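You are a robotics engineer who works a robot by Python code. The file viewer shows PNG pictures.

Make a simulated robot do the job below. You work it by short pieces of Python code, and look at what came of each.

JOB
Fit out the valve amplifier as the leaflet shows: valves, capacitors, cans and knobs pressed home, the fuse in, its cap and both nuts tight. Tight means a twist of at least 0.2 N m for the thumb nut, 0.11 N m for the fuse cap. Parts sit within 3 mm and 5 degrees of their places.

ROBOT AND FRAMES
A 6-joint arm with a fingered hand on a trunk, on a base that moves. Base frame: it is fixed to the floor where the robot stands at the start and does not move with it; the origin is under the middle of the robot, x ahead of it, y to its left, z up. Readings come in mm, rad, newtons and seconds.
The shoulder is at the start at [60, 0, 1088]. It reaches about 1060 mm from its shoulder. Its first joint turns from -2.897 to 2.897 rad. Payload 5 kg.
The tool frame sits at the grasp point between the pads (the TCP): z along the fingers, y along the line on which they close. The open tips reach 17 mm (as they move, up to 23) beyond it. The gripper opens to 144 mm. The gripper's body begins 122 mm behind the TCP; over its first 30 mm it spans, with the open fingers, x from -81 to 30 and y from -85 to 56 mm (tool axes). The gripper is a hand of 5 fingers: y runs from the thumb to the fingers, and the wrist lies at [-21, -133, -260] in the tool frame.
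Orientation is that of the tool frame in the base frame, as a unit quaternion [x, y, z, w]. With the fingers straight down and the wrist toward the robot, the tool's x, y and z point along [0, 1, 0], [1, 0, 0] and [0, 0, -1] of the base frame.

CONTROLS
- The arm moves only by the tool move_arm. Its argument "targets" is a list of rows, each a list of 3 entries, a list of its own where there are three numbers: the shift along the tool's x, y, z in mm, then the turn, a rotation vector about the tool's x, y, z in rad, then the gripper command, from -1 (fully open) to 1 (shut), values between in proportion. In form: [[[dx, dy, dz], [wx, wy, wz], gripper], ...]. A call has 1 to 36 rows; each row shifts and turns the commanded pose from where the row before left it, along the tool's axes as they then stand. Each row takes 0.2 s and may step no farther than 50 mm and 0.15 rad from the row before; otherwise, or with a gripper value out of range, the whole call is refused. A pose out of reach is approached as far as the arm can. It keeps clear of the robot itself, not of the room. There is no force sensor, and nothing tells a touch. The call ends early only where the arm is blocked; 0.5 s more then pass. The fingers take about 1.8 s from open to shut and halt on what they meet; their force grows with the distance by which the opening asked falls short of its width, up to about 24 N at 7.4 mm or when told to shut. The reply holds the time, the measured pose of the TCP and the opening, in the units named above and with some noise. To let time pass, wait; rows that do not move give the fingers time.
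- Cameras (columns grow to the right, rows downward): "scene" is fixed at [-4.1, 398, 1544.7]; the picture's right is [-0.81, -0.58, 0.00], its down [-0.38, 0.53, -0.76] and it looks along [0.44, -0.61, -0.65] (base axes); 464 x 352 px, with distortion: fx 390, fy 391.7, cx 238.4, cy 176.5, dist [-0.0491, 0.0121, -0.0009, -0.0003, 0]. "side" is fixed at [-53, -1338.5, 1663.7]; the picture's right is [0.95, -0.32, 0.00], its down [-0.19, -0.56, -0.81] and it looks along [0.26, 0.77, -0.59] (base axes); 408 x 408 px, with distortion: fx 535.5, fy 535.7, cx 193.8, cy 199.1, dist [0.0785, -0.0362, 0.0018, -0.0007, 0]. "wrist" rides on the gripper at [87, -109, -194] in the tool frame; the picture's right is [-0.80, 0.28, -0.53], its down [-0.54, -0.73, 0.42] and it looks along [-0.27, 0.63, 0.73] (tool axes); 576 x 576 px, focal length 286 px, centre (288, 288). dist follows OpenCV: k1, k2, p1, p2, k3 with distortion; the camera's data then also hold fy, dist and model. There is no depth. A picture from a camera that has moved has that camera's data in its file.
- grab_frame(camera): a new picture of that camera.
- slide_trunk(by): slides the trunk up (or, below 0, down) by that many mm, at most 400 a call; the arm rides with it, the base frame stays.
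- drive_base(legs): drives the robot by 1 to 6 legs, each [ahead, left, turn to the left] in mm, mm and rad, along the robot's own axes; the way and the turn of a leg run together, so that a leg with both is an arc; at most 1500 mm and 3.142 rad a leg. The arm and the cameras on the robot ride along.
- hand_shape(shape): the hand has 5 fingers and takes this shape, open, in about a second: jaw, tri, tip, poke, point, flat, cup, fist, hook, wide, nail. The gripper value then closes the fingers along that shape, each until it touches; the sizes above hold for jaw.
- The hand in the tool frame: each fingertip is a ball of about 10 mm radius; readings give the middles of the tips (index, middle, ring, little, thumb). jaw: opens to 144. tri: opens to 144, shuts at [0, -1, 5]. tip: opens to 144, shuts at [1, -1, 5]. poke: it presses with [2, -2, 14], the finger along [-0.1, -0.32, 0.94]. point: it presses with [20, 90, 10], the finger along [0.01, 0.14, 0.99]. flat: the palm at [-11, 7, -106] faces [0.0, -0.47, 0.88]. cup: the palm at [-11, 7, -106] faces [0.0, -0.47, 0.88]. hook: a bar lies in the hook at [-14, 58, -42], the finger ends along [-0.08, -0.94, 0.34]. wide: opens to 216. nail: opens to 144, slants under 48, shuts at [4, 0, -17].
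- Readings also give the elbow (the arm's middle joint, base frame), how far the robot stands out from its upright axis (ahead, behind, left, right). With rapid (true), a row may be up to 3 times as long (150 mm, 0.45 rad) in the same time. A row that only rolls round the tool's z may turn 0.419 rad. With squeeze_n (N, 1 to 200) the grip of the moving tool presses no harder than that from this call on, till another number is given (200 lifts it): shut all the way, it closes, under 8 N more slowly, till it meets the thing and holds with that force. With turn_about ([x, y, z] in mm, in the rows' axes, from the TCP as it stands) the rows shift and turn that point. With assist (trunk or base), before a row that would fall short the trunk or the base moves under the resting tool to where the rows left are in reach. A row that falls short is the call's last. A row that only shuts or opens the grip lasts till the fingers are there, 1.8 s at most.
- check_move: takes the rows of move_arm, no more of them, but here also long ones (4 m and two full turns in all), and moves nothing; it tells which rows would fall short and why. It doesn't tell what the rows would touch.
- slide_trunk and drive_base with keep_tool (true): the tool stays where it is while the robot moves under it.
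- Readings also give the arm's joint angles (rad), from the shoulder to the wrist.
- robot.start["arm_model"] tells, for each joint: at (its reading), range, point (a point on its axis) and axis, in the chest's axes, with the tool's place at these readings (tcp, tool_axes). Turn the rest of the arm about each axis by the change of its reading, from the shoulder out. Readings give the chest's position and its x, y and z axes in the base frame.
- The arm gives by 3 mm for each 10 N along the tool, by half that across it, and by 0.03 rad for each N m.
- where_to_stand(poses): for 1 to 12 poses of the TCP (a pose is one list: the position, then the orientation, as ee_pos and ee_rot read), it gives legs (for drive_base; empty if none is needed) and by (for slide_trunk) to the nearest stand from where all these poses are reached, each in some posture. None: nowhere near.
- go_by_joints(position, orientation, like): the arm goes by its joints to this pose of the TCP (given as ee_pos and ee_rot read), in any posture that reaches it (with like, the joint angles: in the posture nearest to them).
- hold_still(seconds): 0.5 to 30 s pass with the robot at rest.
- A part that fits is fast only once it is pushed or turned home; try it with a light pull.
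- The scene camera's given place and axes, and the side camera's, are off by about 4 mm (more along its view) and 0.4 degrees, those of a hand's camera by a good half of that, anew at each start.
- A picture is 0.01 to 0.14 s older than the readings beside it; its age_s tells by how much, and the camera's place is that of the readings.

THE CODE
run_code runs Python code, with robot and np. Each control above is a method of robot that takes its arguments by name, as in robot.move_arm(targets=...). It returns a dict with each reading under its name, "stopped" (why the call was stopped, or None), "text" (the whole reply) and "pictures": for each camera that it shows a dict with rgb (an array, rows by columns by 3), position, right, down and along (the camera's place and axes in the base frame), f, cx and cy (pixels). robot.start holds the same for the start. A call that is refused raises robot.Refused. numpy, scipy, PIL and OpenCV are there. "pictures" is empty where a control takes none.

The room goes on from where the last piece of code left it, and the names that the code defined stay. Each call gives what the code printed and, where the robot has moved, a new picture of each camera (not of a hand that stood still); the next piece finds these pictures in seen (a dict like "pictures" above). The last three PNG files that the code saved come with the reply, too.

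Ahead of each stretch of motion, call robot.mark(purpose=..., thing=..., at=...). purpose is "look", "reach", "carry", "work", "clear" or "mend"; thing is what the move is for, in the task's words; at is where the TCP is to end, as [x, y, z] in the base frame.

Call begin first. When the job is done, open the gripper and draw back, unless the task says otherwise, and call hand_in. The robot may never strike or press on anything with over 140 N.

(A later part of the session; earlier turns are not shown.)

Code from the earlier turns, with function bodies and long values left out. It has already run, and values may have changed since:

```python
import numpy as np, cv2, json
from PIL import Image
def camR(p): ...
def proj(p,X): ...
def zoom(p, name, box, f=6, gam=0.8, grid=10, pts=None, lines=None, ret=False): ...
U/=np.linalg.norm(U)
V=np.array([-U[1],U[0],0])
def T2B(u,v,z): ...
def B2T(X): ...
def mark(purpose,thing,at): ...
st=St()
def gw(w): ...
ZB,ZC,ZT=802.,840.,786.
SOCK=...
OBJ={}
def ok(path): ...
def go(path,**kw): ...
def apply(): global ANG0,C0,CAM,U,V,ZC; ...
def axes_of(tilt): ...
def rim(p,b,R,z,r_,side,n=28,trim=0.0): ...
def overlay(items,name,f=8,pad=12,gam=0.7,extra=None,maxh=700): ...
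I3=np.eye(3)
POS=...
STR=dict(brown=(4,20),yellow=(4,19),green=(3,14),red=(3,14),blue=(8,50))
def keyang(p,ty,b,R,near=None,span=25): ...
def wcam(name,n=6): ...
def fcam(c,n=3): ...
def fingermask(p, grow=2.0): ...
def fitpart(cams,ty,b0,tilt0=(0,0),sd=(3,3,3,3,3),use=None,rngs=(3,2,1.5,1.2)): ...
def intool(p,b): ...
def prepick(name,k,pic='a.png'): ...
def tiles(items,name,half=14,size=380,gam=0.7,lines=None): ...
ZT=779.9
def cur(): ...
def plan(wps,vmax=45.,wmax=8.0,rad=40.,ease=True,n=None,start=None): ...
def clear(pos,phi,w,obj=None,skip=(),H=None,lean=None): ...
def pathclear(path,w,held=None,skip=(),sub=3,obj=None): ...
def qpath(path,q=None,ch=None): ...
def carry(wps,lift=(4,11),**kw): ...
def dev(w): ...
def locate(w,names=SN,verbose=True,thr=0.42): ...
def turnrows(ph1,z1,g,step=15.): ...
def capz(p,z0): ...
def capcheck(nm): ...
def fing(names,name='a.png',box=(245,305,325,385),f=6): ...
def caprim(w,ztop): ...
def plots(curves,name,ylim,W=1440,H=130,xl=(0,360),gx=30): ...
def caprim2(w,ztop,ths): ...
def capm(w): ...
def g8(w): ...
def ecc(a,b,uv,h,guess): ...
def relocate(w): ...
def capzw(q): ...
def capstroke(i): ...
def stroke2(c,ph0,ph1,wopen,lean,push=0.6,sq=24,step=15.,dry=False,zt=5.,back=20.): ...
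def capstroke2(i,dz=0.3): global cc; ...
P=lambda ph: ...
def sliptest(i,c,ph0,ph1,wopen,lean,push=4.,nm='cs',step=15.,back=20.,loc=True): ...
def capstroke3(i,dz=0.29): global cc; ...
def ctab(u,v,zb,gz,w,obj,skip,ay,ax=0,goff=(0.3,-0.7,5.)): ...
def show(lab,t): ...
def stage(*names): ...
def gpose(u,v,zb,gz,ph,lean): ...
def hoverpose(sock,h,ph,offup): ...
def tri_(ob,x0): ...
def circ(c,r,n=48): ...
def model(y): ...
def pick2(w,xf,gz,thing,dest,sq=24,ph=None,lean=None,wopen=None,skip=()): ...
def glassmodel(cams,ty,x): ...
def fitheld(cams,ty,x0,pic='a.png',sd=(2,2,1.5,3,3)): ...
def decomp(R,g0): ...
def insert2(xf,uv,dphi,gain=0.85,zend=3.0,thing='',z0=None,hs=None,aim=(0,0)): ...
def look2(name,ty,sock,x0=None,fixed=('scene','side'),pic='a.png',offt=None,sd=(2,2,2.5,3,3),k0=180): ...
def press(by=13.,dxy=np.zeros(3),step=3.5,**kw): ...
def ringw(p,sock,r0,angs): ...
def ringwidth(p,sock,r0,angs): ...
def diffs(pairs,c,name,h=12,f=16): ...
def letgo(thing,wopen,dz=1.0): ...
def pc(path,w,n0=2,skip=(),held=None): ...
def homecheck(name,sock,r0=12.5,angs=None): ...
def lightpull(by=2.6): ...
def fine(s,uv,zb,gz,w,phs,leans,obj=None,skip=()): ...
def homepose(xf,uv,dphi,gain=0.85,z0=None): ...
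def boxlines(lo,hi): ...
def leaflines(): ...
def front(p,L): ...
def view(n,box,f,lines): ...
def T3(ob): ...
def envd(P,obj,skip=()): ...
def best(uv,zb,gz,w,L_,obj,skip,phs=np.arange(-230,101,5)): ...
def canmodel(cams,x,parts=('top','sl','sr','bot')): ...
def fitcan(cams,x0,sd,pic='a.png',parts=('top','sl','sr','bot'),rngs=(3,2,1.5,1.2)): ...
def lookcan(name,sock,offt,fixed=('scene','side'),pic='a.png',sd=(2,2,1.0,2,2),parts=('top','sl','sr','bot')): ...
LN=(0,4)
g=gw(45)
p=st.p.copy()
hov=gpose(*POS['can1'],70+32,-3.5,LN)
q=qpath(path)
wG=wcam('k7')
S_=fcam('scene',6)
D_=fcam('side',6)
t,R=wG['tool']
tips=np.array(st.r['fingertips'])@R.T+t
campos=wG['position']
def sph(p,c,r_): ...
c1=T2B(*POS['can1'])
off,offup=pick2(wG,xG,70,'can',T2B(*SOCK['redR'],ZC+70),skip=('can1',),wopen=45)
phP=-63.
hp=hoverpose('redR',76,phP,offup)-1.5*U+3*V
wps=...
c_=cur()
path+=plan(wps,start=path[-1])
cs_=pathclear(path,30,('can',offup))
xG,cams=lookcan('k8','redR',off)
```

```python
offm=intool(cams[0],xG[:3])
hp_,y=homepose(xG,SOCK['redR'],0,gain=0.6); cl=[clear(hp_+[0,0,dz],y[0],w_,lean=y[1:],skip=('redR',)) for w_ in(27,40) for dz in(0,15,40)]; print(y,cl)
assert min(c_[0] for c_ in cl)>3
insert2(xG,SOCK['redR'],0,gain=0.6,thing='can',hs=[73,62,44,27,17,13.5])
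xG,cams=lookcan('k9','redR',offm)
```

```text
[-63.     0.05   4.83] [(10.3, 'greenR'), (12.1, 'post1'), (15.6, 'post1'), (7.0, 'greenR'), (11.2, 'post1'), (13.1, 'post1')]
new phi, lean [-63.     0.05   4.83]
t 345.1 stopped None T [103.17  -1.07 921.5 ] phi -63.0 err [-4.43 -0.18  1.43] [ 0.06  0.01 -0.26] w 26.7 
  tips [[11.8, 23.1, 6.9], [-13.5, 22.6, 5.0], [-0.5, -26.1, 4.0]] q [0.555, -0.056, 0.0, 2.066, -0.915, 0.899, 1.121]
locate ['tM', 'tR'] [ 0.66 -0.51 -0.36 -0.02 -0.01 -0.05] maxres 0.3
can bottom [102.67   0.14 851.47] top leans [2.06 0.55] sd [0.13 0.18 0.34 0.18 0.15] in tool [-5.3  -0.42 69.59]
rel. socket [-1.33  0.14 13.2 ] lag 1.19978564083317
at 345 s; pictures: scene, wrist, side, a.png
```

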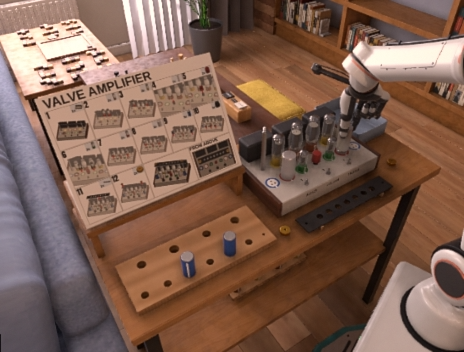

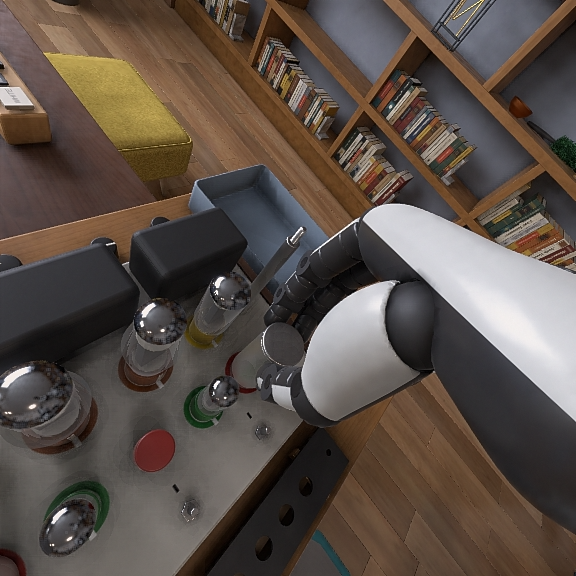

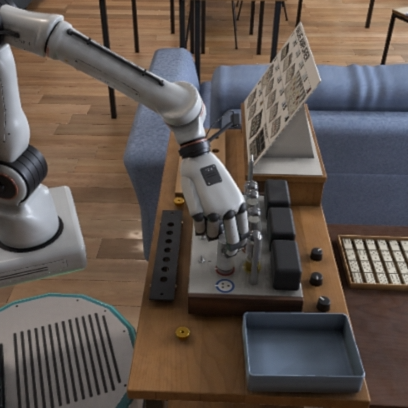

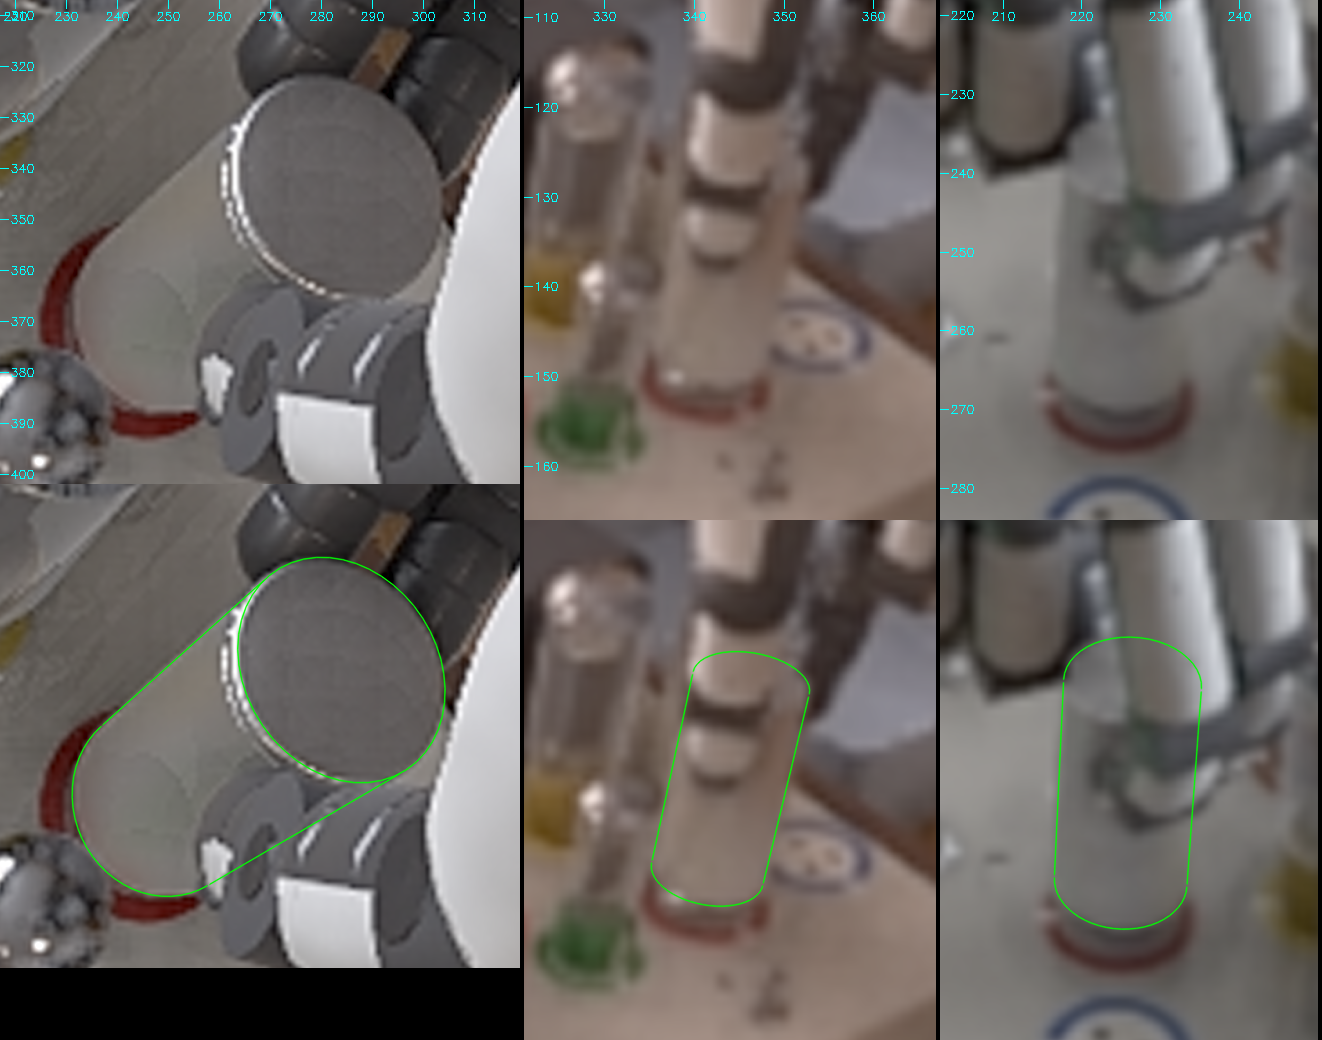

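```python
offm=intool(cams[0],xG[:3]); cr=T2B(*SOCK['redR'],ZC)
insert2(xG,SOCK['redR'],0,gain=0.55,thing='can',hs=[12,10,7,4,1,-2],aim=(-0.2,0))
A0=homecheck('k10','redR'); t,R=A0[0]['tool']; assert (t+R@offm)[2]-ZC<1.5
press(11,step=4); A_=homecheck('k11','redR')
lightpull(3.0); B_=homecheck('k12','redR')
diffs([(A_[1],B_[1]),(A_[2],B_[2]),(A_[0],B_[0])],cr+[0,0,8],'a.png',h=14,f=13)
tiles([(p,cr+[0,0,6]) for p in B_],'b.png',half=24,size=400,lines=lambda p:[rim(p,cr,I3,0,18.5,'near')])
```

```text
new phi, lean [-63.    -1.09   4.58]
t 346.6 stopped None T [103.2   -2.24 908.1 ] phi -63.0 err [-5.15 -0.18  3.26] [ 0.2  -0.18 -0.41] w 27.5 
  tips [[11.8, 23.1, 6.9], [-13.5, 22.6, 5.0], [-0.5, -26.1, 4.0]] q [0.546, -0.047, 0.0, 2.1, -0.958, 0.862, 1.197]
dev u,v,z [ 1.95 -3.02  2.85] rot [ 0.24 -0.2  -0.51]
base by hand [-0.55  0.25 -0.37]
t 347.5 stopped None T [103.74  -1.7  907.  ] phi -63.0 err [-4.85 -0.88 11.16] [ 0.1  -0.53 -0.42] w 27.8 
  tips [[11.3, 22.8, 4.5], [-12.9, 21.8, 4.9], [-0.5, -26.1, 4.0]] q [0.546, -0.045, 0.0, 2.101, -0.963, 0.853, 1.208]
dev u,v,z [ 1.99 -2.7  10.83] rot [ 0.09 -0.5  -0.44]
base by hand [-0.47  0.98 -1.39]
dev u,v,z [ 1.83 -3.39 -1.59] rot [ 0.27 -0.11 -0.52]
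base by hand [-0.65 -0.23  0.19]
at 348 s; pictures: scene, wrist, side, a.png, b.png
```

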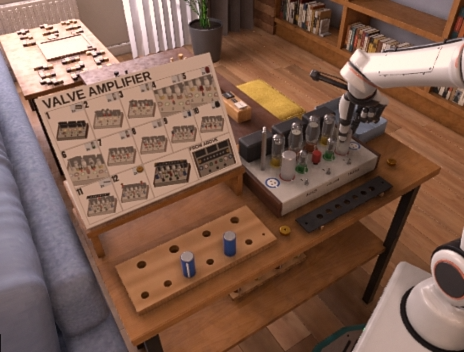

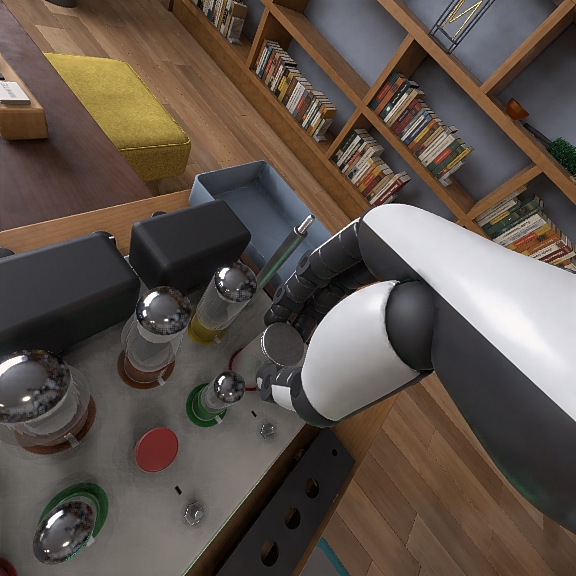

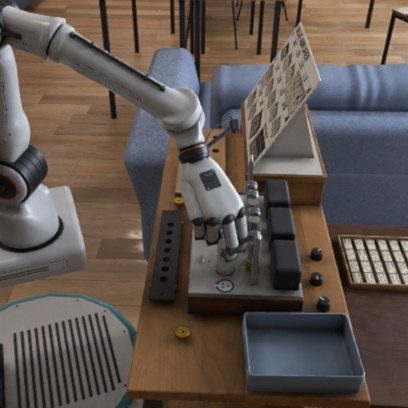

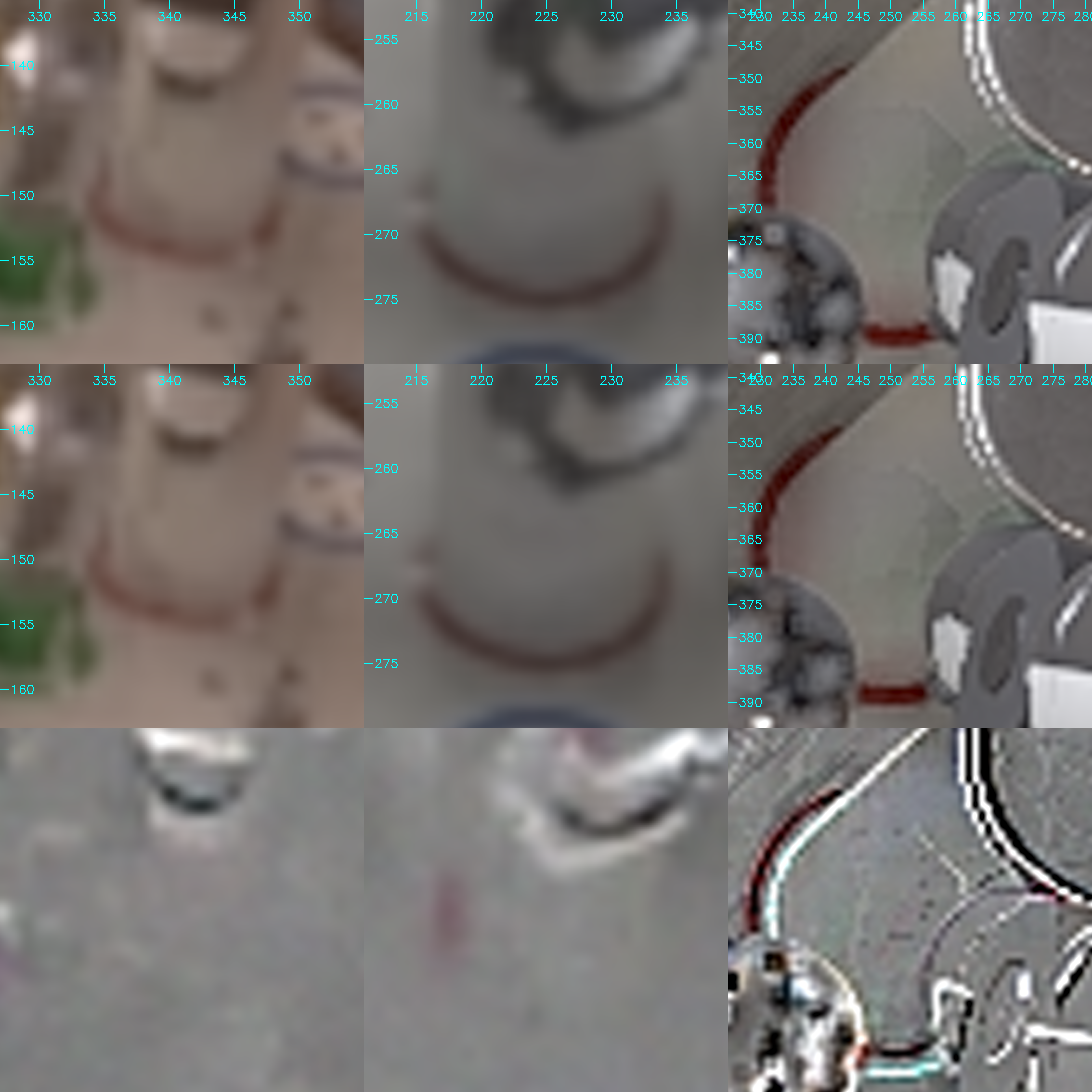

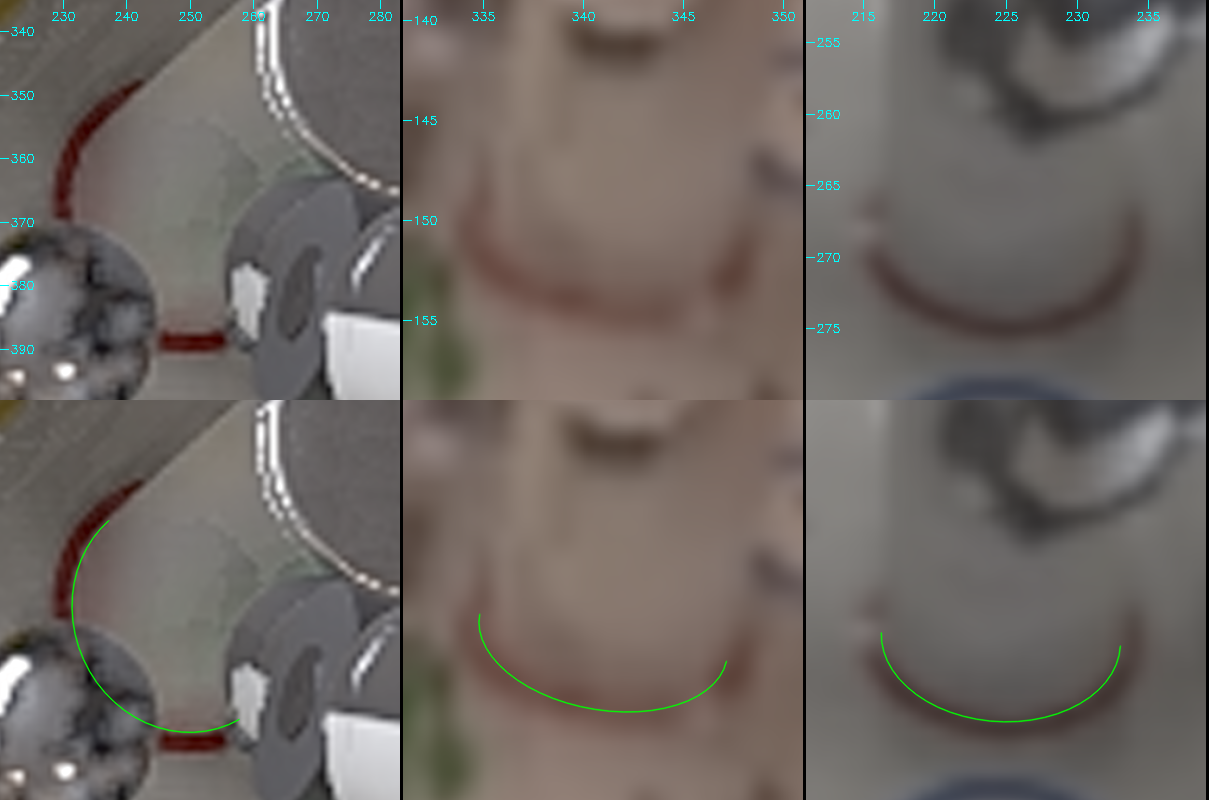

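```python
OBJ.pop('redR'); OBJ['canR']=['can',*SOCK['redR'],ZC]
phs=list(range(-48,-19,3)); print(phs); fine('blueR',SOCK['blueR'],ZC,55,33,phs,[(0,0),(0,4)])
phs=list(range(-177,-144,3)); print(phs); fine('blueL',SOCK['blueL'],ZC,55,33,phs,[(0,0),(0,4),(0,8),(0,11)])
letgo('can',41)
LN=(0,2); g=gw(38); p=st.p.copy(); hov=gpose(*POS['blue1'],55+33,-63,LN)
wps=[(p+[0,0,45]-3*V,st.phi,gw(41),15),(T2B(50,-90,990),-63,g,50,LN),(T2B(-400,-108,945),-63,g,70),(hov,-63,g)]
path=plan(wps); cs_=pc(path,39,2,('canR',)); print(len(path),cs_); q=qpath(path); print(q.min(0),q.max(0))
assert min(cs_[0][0],cs_[1][0])>3.5
mark('reach','blue capacitor',hov); go(path)
wG,xG=prepick('b1','blue1')
```

```text
[-48, -45, -42, -39, -36, -33, -30, -27, -24, -21]
blueR  (0, 0)   4.6   6.8   8.9  11.0  12.6  13.4  10.9   8.1   5.4   2.7 best -33 post1
blueR  (0, 4)   6.0   8.2   9.8  11.4  12.8  14.2  12.4  10.3   8.0   5.6 best -33 canR
[-177, -174, -171, -168, -165, -162, -159, -156, -153, -150, -147]
blueL  (0, 0) -10.6  -7.7  -4.8  -1.9   1.0   3.9   6.8   6.8   5.4   4.0   2.6 best -159 post-1
blueL  (0, 4)  -5.3  -2.4   0.5   3.5   6.4   9.3   8.3   6.9   5.4   4.0   2.7 best -162 post-1
blueL  (0, 8)  -0.1   2.9   5.9   8.8  11.4   9.9   8.4   7.0   5.5   4.1   2.8 best -165 canL
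blueL  (0, 11)   3.9   6.9   9.8  12.8  11.5  10.0   8.5   7.1   5.6   4.2   2.9 best -168 post-1
17 ((7.4, 'greenR', 0), (18.3, 'blue1', 14))
[-0.66 -0.36  0.    1.51 -1.17  0.91  1.  ] [ 0.54  0.45  0.    2.18 -0.92  1.88  1.67]
t 354.5 stopped None T [-468.1 -109.6  887.9] phi -63.0 err [-1.98 -0.69  3.51] [ 0.15 -0.29 -0.27] w 38.7 
  tips [[12.8, 28.8, 5.6], [-12.8, 30.8, 5.6], [-0.7, -29.9, 4.2]] q [-0.66, 0.445, 0.0, 1.51, -1.148, 1.868, 1.669]
[-469.59 -109.42  796.21] [0.11 0.17] in tool [-2.95 -1.51 91.15]
stripe (np.float64(145.4191261348751), np.float32(21.968994), np.float64(64.0)) plate
at 355 s; pictures: scene, wrist, side, a.png
```

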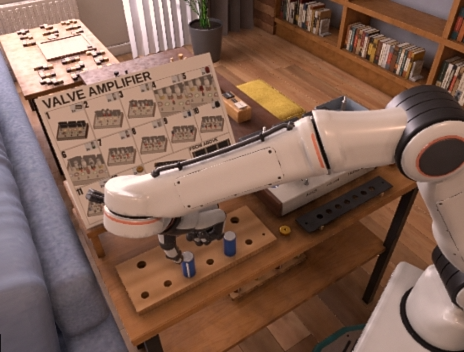

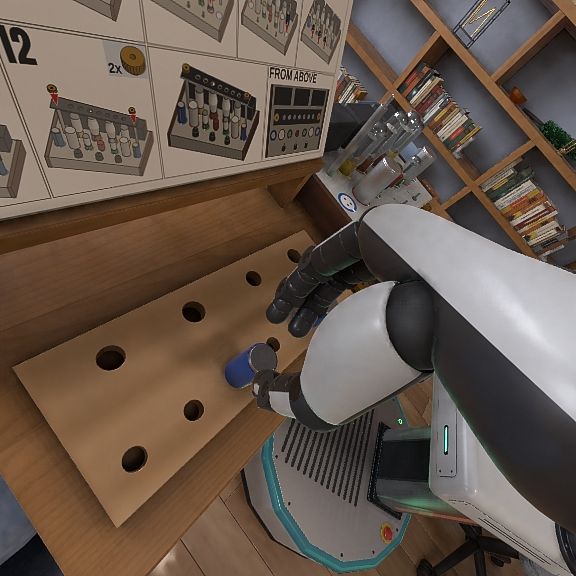

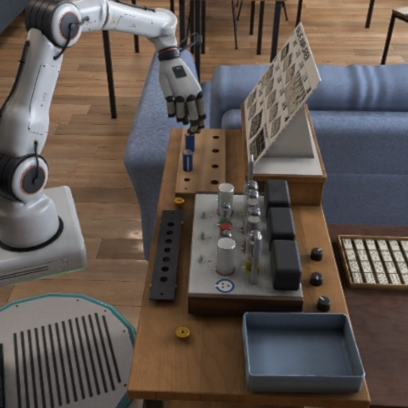

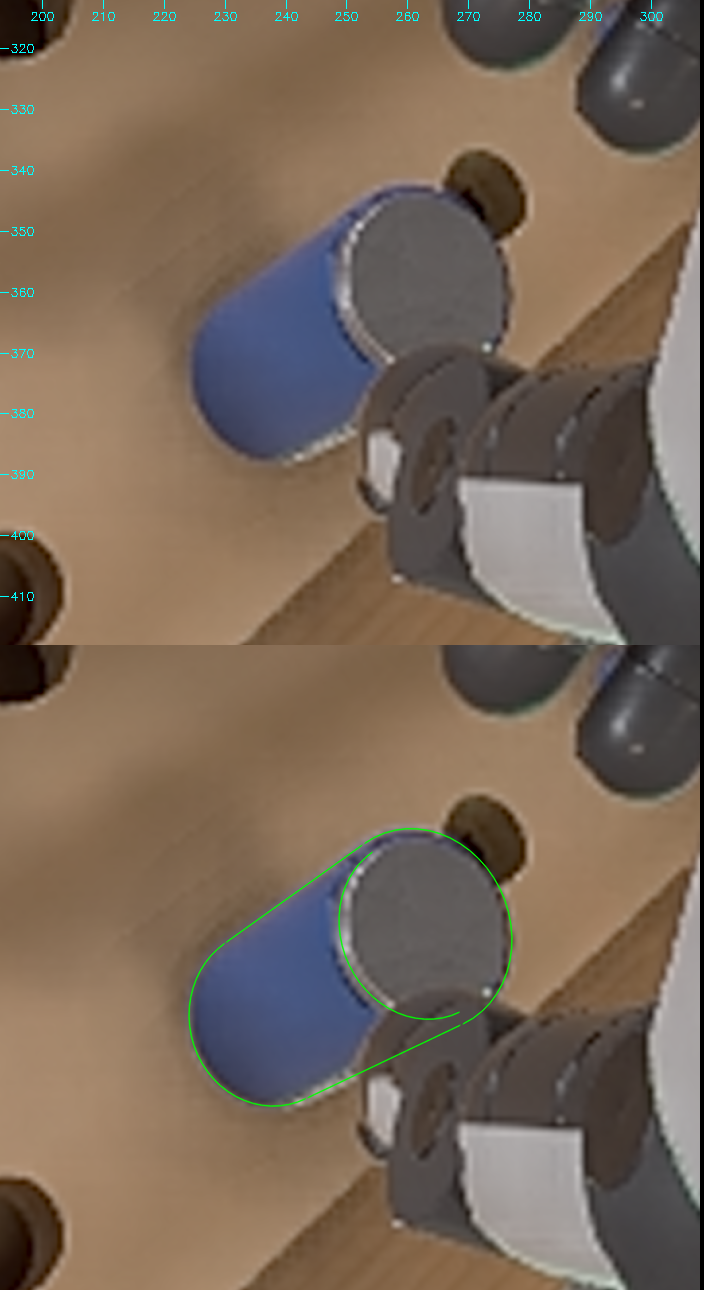

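```python
off,offup=pick2(wG,xG,55,'blue capacitor',T2B(*SOCK['blueR'],ZC+55),skip=('blue1',))
OBJ.pop('blue1'); phP=-63+28.; hp=hoverpose('blueR',18,phP,offup)-1.5*U+3*V
wps=[(st.p+[0,0,95]+15*U+5*V,st.phi,1,40),(T2B(-230,-75,985),-60,1,80),(T2B(70,-70,990),-45,1,60),(hp+[0,0,55]-18*V+3*U,phP,1,30),(hp+[0,0,18],phP,1,10),(hp,phP,1)]
path=carry(wps); cs_=pathclear(path,23,('blue',offup)); print(len(path),cs_); q=qpath(path); print(q.min(0),q.max(0))
assert cs_[0][0]>4 and cs_[1][0]>4 and 17<st.r['grip_width']<29
assert ok(path)
```

```text
way down (30.0, 'blue2', 3)
t 356.9 stopped None T [-468.91 -108.62  852.6 ] phi -63.0 err [-0.9  -1.26  3.52] [ 0.03 -0.29 -0.15] w 19.1 
  tips [[12.2, 18.4, 5.8], [-12.4, 17.5, 5.8], [0.6, -24.1, 4.3]] q [-0.66, 0.482, 0.0, 1.548, -1.112, 1.782, 1.747]
21 ((10.6, 'canR', 20), (7.9, 'canR', 18))
[-0.66 -0.37  0.    1.49 -1.21  0.55  0.07] [ 0.82  0.48  0.    2.18 -0.29  1.94  1.73]
at 357 s; pictures: scene, wrist, side
```

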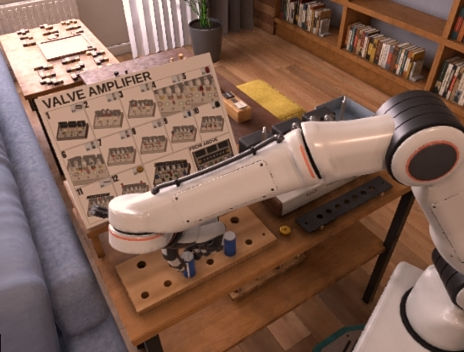

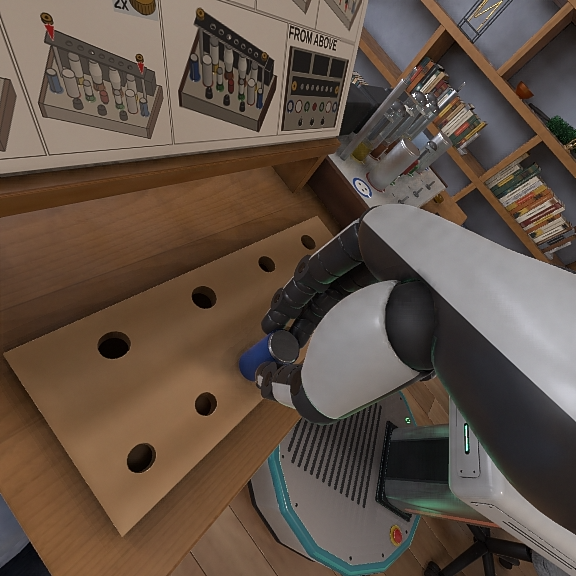

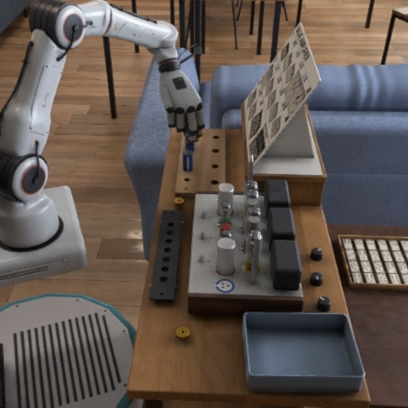

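```python
wps=[(st.p+[0,0,95]+15*U+5*V,st.phi,1,40),(T2B(-230,-72,980),-60,1,80),(T2B(100,-72,985),-45,1,60),(hp+[0,0,52]-18*V+6*U,phP,1,25),(hp+[0,0,18],phP,1,10),(hp,phP,1)]
path=carry(wps); cs_=pathclear(path,23,('blue',offup)); print(len(path),cs_); assert cs_[0][0]>6 and cs_[1][0]>10
go(path)
def lookblue(name,sock,offt,fixed=('scene','side'),pic='a.png'):
    w=wcam(name); locate(w); fingermask(w); cams=[w]
    for c_ in fixed: p=fcam(c_,6); fingermask(p); cams.append(p)
    t,R=w['tool']; x,s_,it=fitpart(cams,'blue',t+R@offt,sd=(2,2,1.5,2.5,2.5)); a=axes_of(x[3:5])[:,2]
    print('rel. socket',B2T(x[:3])-[*SOCK[sock],ZC],'top leans',np.degrees([a@U,a@V]),'sd',s_,'in tool',intool(w,x[:3]),'lag',t[2]-st.p[2])
    print('stripe',[np.round(k[:3],1) for k in [keyang(p,'blue',x[:3],axes_of(x[3:]),180) for p in cams[:2]] if k[0] is not None])
    overlay(it,pic,pad=14,maxh=520); return x,cams
xG,cams=lookblue('b2','blueR',off)
```

```text
21 ((10.6, 'canR', 20), (14.8, 'canR', 18))
t 362.4 stopped None T [155.98   0.24 910.3 ] phi -35.0 err [-3.45 -0.43 -0.96] [ 0.01 -0.03 -0.31] w 18.0 
  tips [[12.8, 16.0, 6.2], [-13.5, 18.2, 4.4], [0.6, -24.1, 4.3]] q [0.805, -0.033, 0.0, 2.065, -0.318, 0.55, 0.183]
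locate ['tM', 'tR'] [ 0.55  0.26  0.34  0.02 -0.01 -0.04] maxres 0.2
rel. socket [ 0.89 -0.29 19.21] top leans [-1.91  1.11] sd [0.16 0.23 0.37 0.27 0.26] in tool [-3.3  -1.01 53.73] lag 0.03371884277191839
stripe [array([165.3,  12.2,  53.5]), array([174.6,  10.3,  46.5])]
at 362 s; pictures: scene, wrist, side, a.png
```

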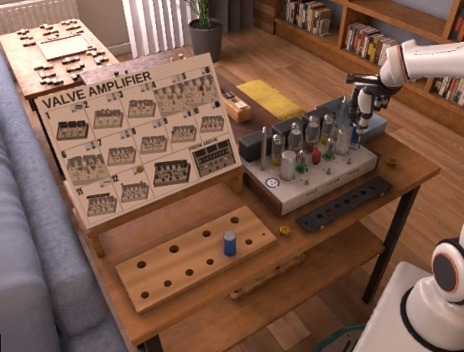

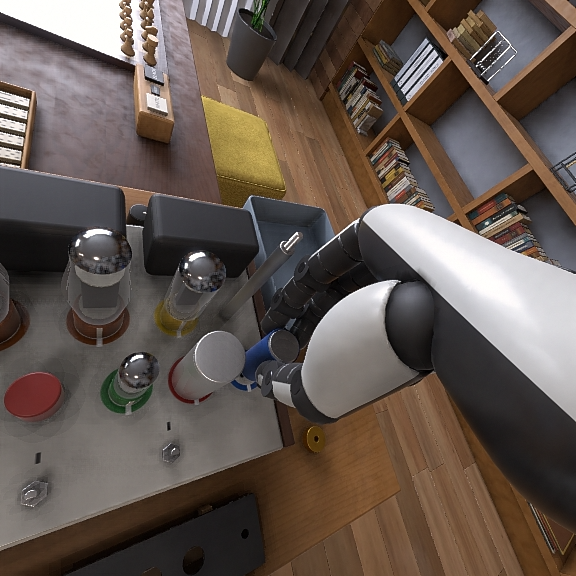

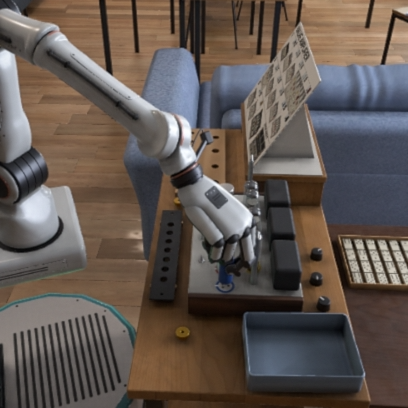

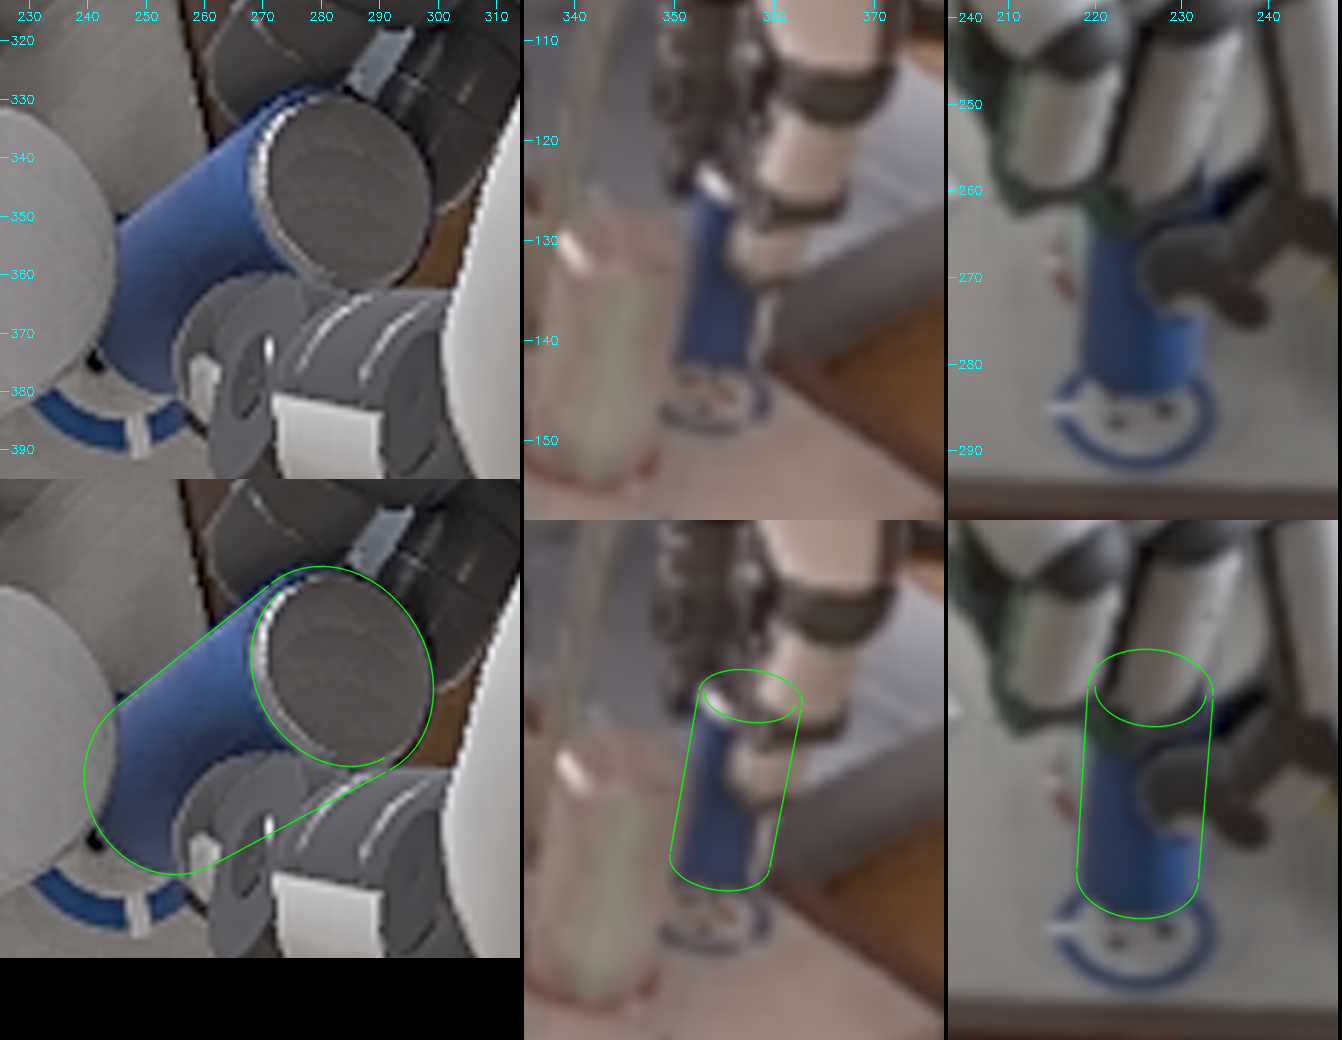

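```python
STR['blue']=(5,24); k_=keyang(cams[1],'blue',xG[:3],axes_of(xG[3:]),180)[:3]; print(k_)
dphi=float(np.clip(0.5*(180-(k_[0]%360+2.5))+0.5*0.7,-3,3)); print(dphi)
offm=intool(cams[0],xG[:3])
insert2(xG,SOCK['blueR'],dphi,thing='blue capacitor',aim=(0,0),zend=2.0)
xG,cams=lookblue('b3','blueR',offm)
```

```text
(np.float64(175.49047785063442), np.float32(20.822197), np.float64(47.0))
1.35476107468279
new phi, lean [-33.64   0.16   3.87]
t 363.8 stopped None T [156.03  -0.16 896.8 ] phi -33.6 err [-3.08 -0.02  2.68] [-0.23 -0.21 -0.18] w 18.3 
  tips [[13.1, 15.8, 5.7], [-12.2, 17.4, 4.9], [-0.9, -23.4, 4.1]] q [0.84, -0.019, 0.0, 2.089, -0.159, 0.487, 0.044]
locate ['tM', 'tR'] [ 0.26 -0.56  0.66  0.02 -0.01 -0.  ] maxres 0.4
rel. socket [0.24 0.14 6.53] top leans [-0.14 -0.11] sd [0.2  0.22 0.4  0.25 0.31] in tool [-2.85 -1.35 52.8 ] lag 3.543193834883823
stripe [array([167.1,  25.7,  53.5]), array([178.6,  12.9,  50.5])]
at 364 s; pictures: scene, wrist, side, a.png
```

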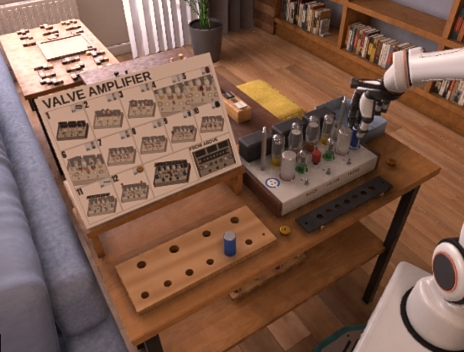

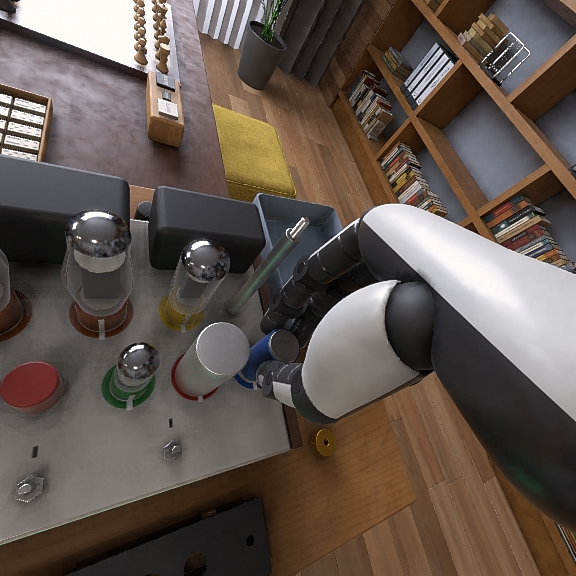

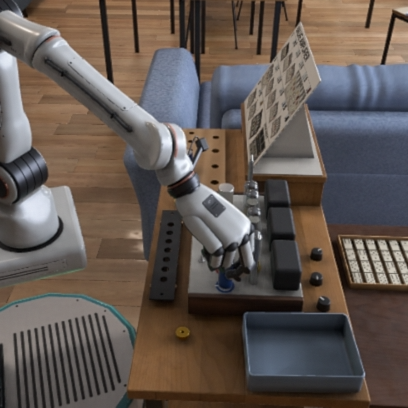

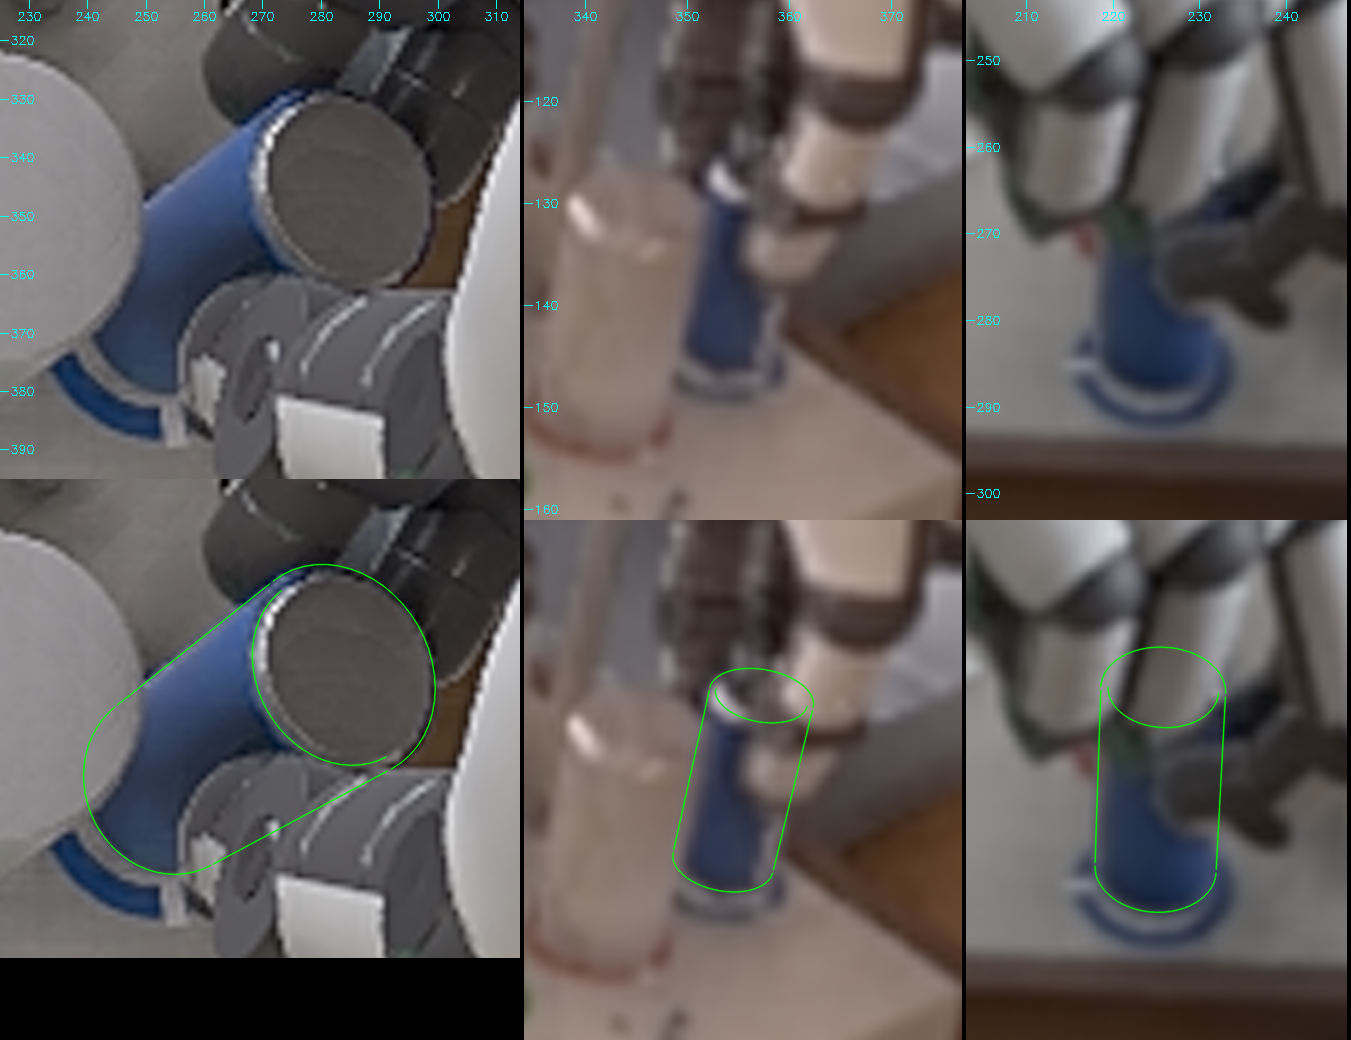

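```python
offm=intool(cams[0],xG[:3]); cb=T2B(*SOCK['blueR'],ZC)
press(12.5,step=4); A_=homecheck('b4','blueR')
tiles([(p,cb+[0,0,6]) for p in A_],'b.png',half=22,size=400,lines=lambda p:[rim(p,cb,I3,0,14.7,'near')])
t,R=A_[0]['tool']; assert (t+R@offm)[2]-ZC<0.6
lightpull(2.8); B_=homecheck('b5','blueR')
diffs([(A_[1],B_[1]),(A_[2],B_[2]),(A_[0],B_[0])],cb+[0,0,8],'a.png',h=13,f=13)
```

```text
t 364.9 stopped None T [155.86   1.38 891.1 ] phi -33.6 err [-1.58 -0.42 11.48] [-0.16 -0.43 -0.08] w 18.7 
  tips [[13.1, 15.8, 5.7], [-13.3, 17.0, 3.9], [-0.9, -23.4, 4.1]] q [0.84, -0.009, 0.0, 2.098, -0.152, 0.463, 0.051]
dev u,v,z [ 1.32 -1.47 11.6 ] rot [-0.23 -0.41 -0.1 ]
base by hand [-0.19  0.82  0.08]
dev u,v,z [ 1.19 -2.27 -2.18] rot [-0.01 -0.2  -0.11]
base by hand [-0.44 -0.24  1.6 ]
at 366 s; pictures: scene, wrist, side, b.png, a.png
```

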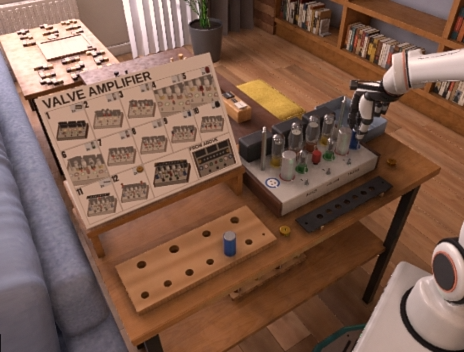

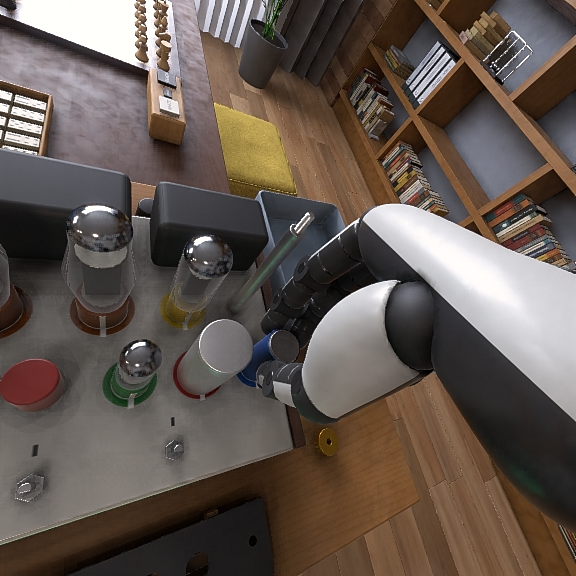

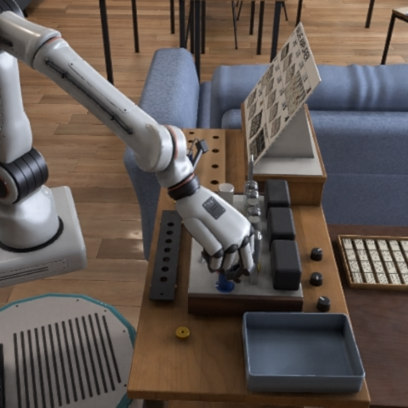

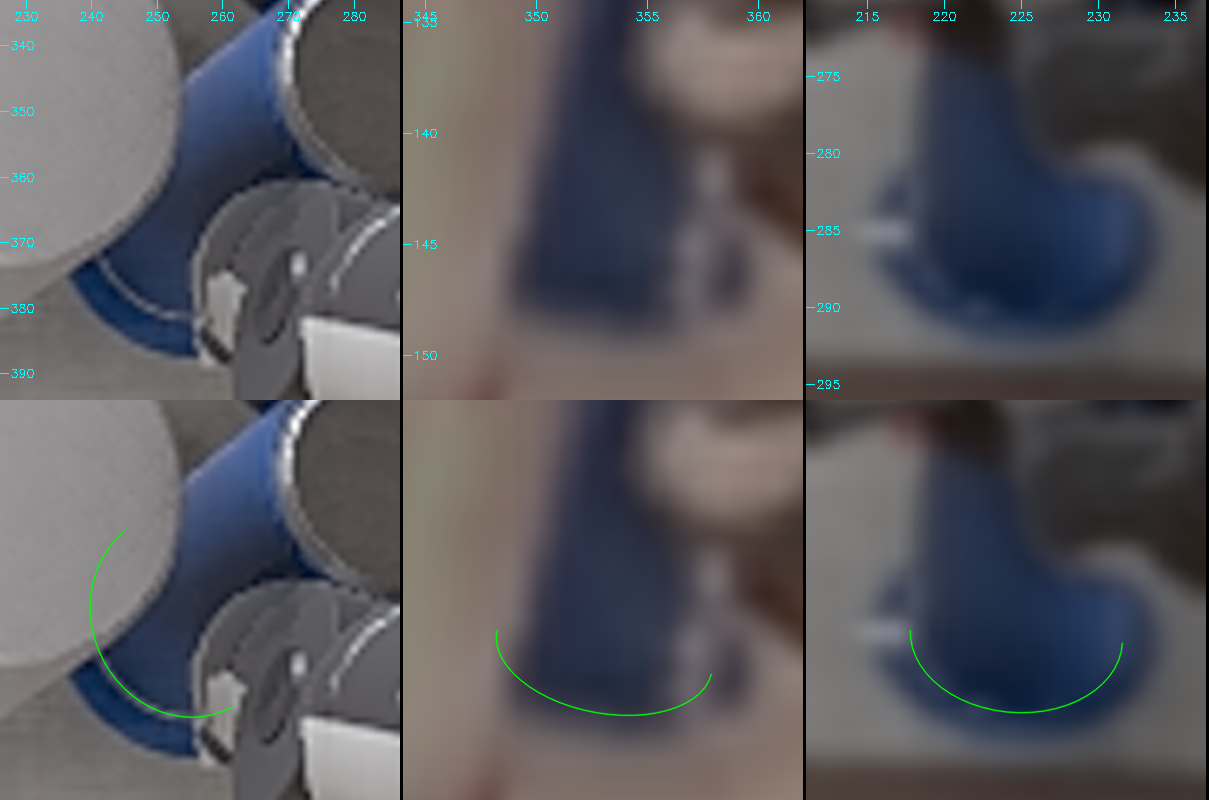

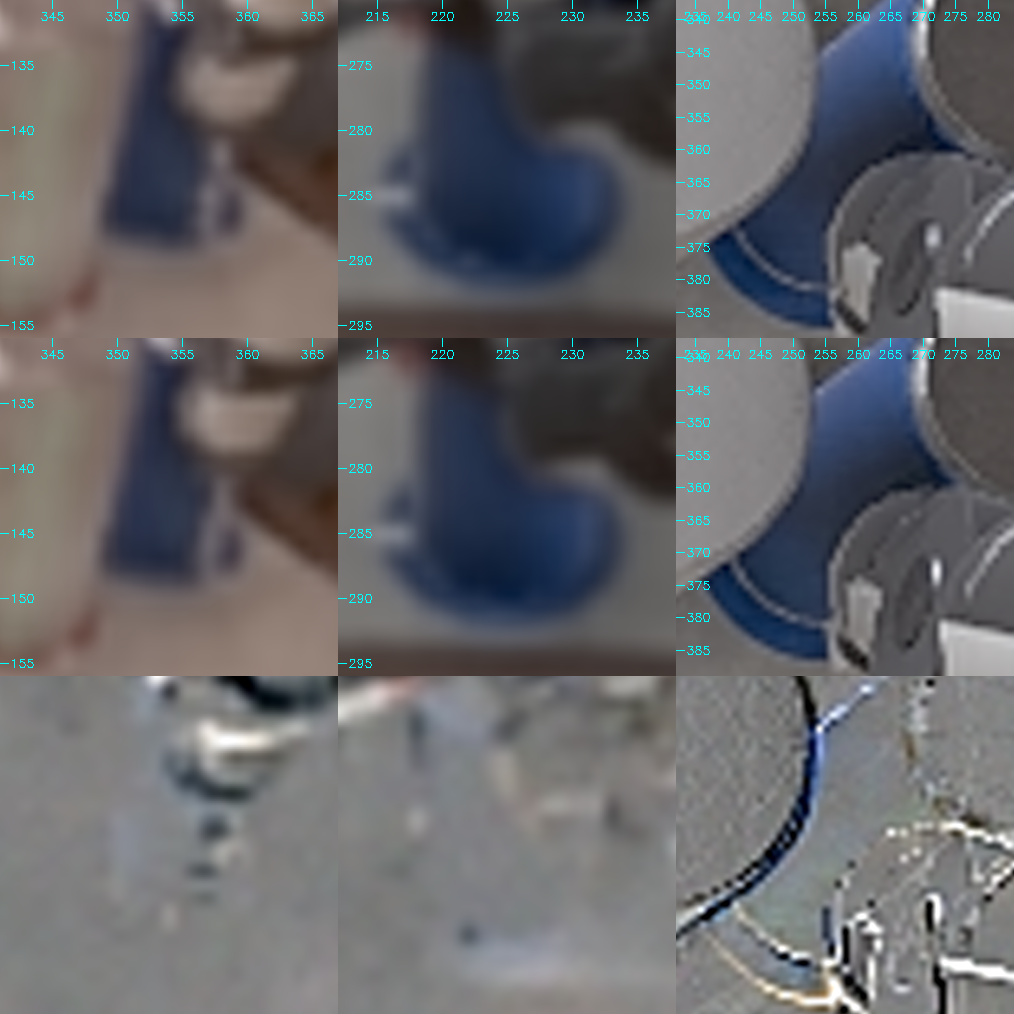

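```python
OBJ['blueR']=['blue',*SOCK['blueR'],ZC]
letgo('blue capacitor',34)
LN=(0,8); g=gw(37); p=st.p.copy(); hov=gpose(*POS['blue2'],55+34,-69.5,LN)
wps=[(p+[0,0,48]-3*V,st.phi,gw(34),15),(T2B(110,-70,975),-48,g,50,(0,4)),(T2B(-280,-85,955),-69,g,70,LN),(hov,-69.5,g)]
path=plan(wps); cs_=pc(path,35,2,('blueR',)); print(len(path),cs_); q=qpath(path); print(q.min(0),q.max(0))
assert min(cs_[0][0],cs_[1][0])>5
mark('reach','blue capacitor',hov); go(path)
wG,xG=prepick('b6','blue2')
```

```text
16 ((11.9, 'canR', 0), (17.5, 'blue2', 13))
[-0.57 -0.38  0.    1.87 -1.16  0.55  0.03] [ 0.84  0.2   0.    2.24 -0.17  1.69  1.9 ]
t 370.7 stopped None T [-359.76 -110.1   888.2 ] phi -69.5 err [-1.21  1.08  2.89] [ 0.07  0.2  -0.3 ] w 35.2 
  tips [[11.7, 28.7, 5.6], [-12.2, 27.9, 6.5], [0.1, -29.3, 4.4]] q [-0.565, 0.194, 0.0, 1.869, -1.117, 1.684, 1.888]
[-361.16 -109.29  796.22] [0.11 0.16] in tool [-11.58  -0.38  90.37]
stripe (None, 0, 0) plate
at 371 s; pictures: scene, wrist, side, a.png
```

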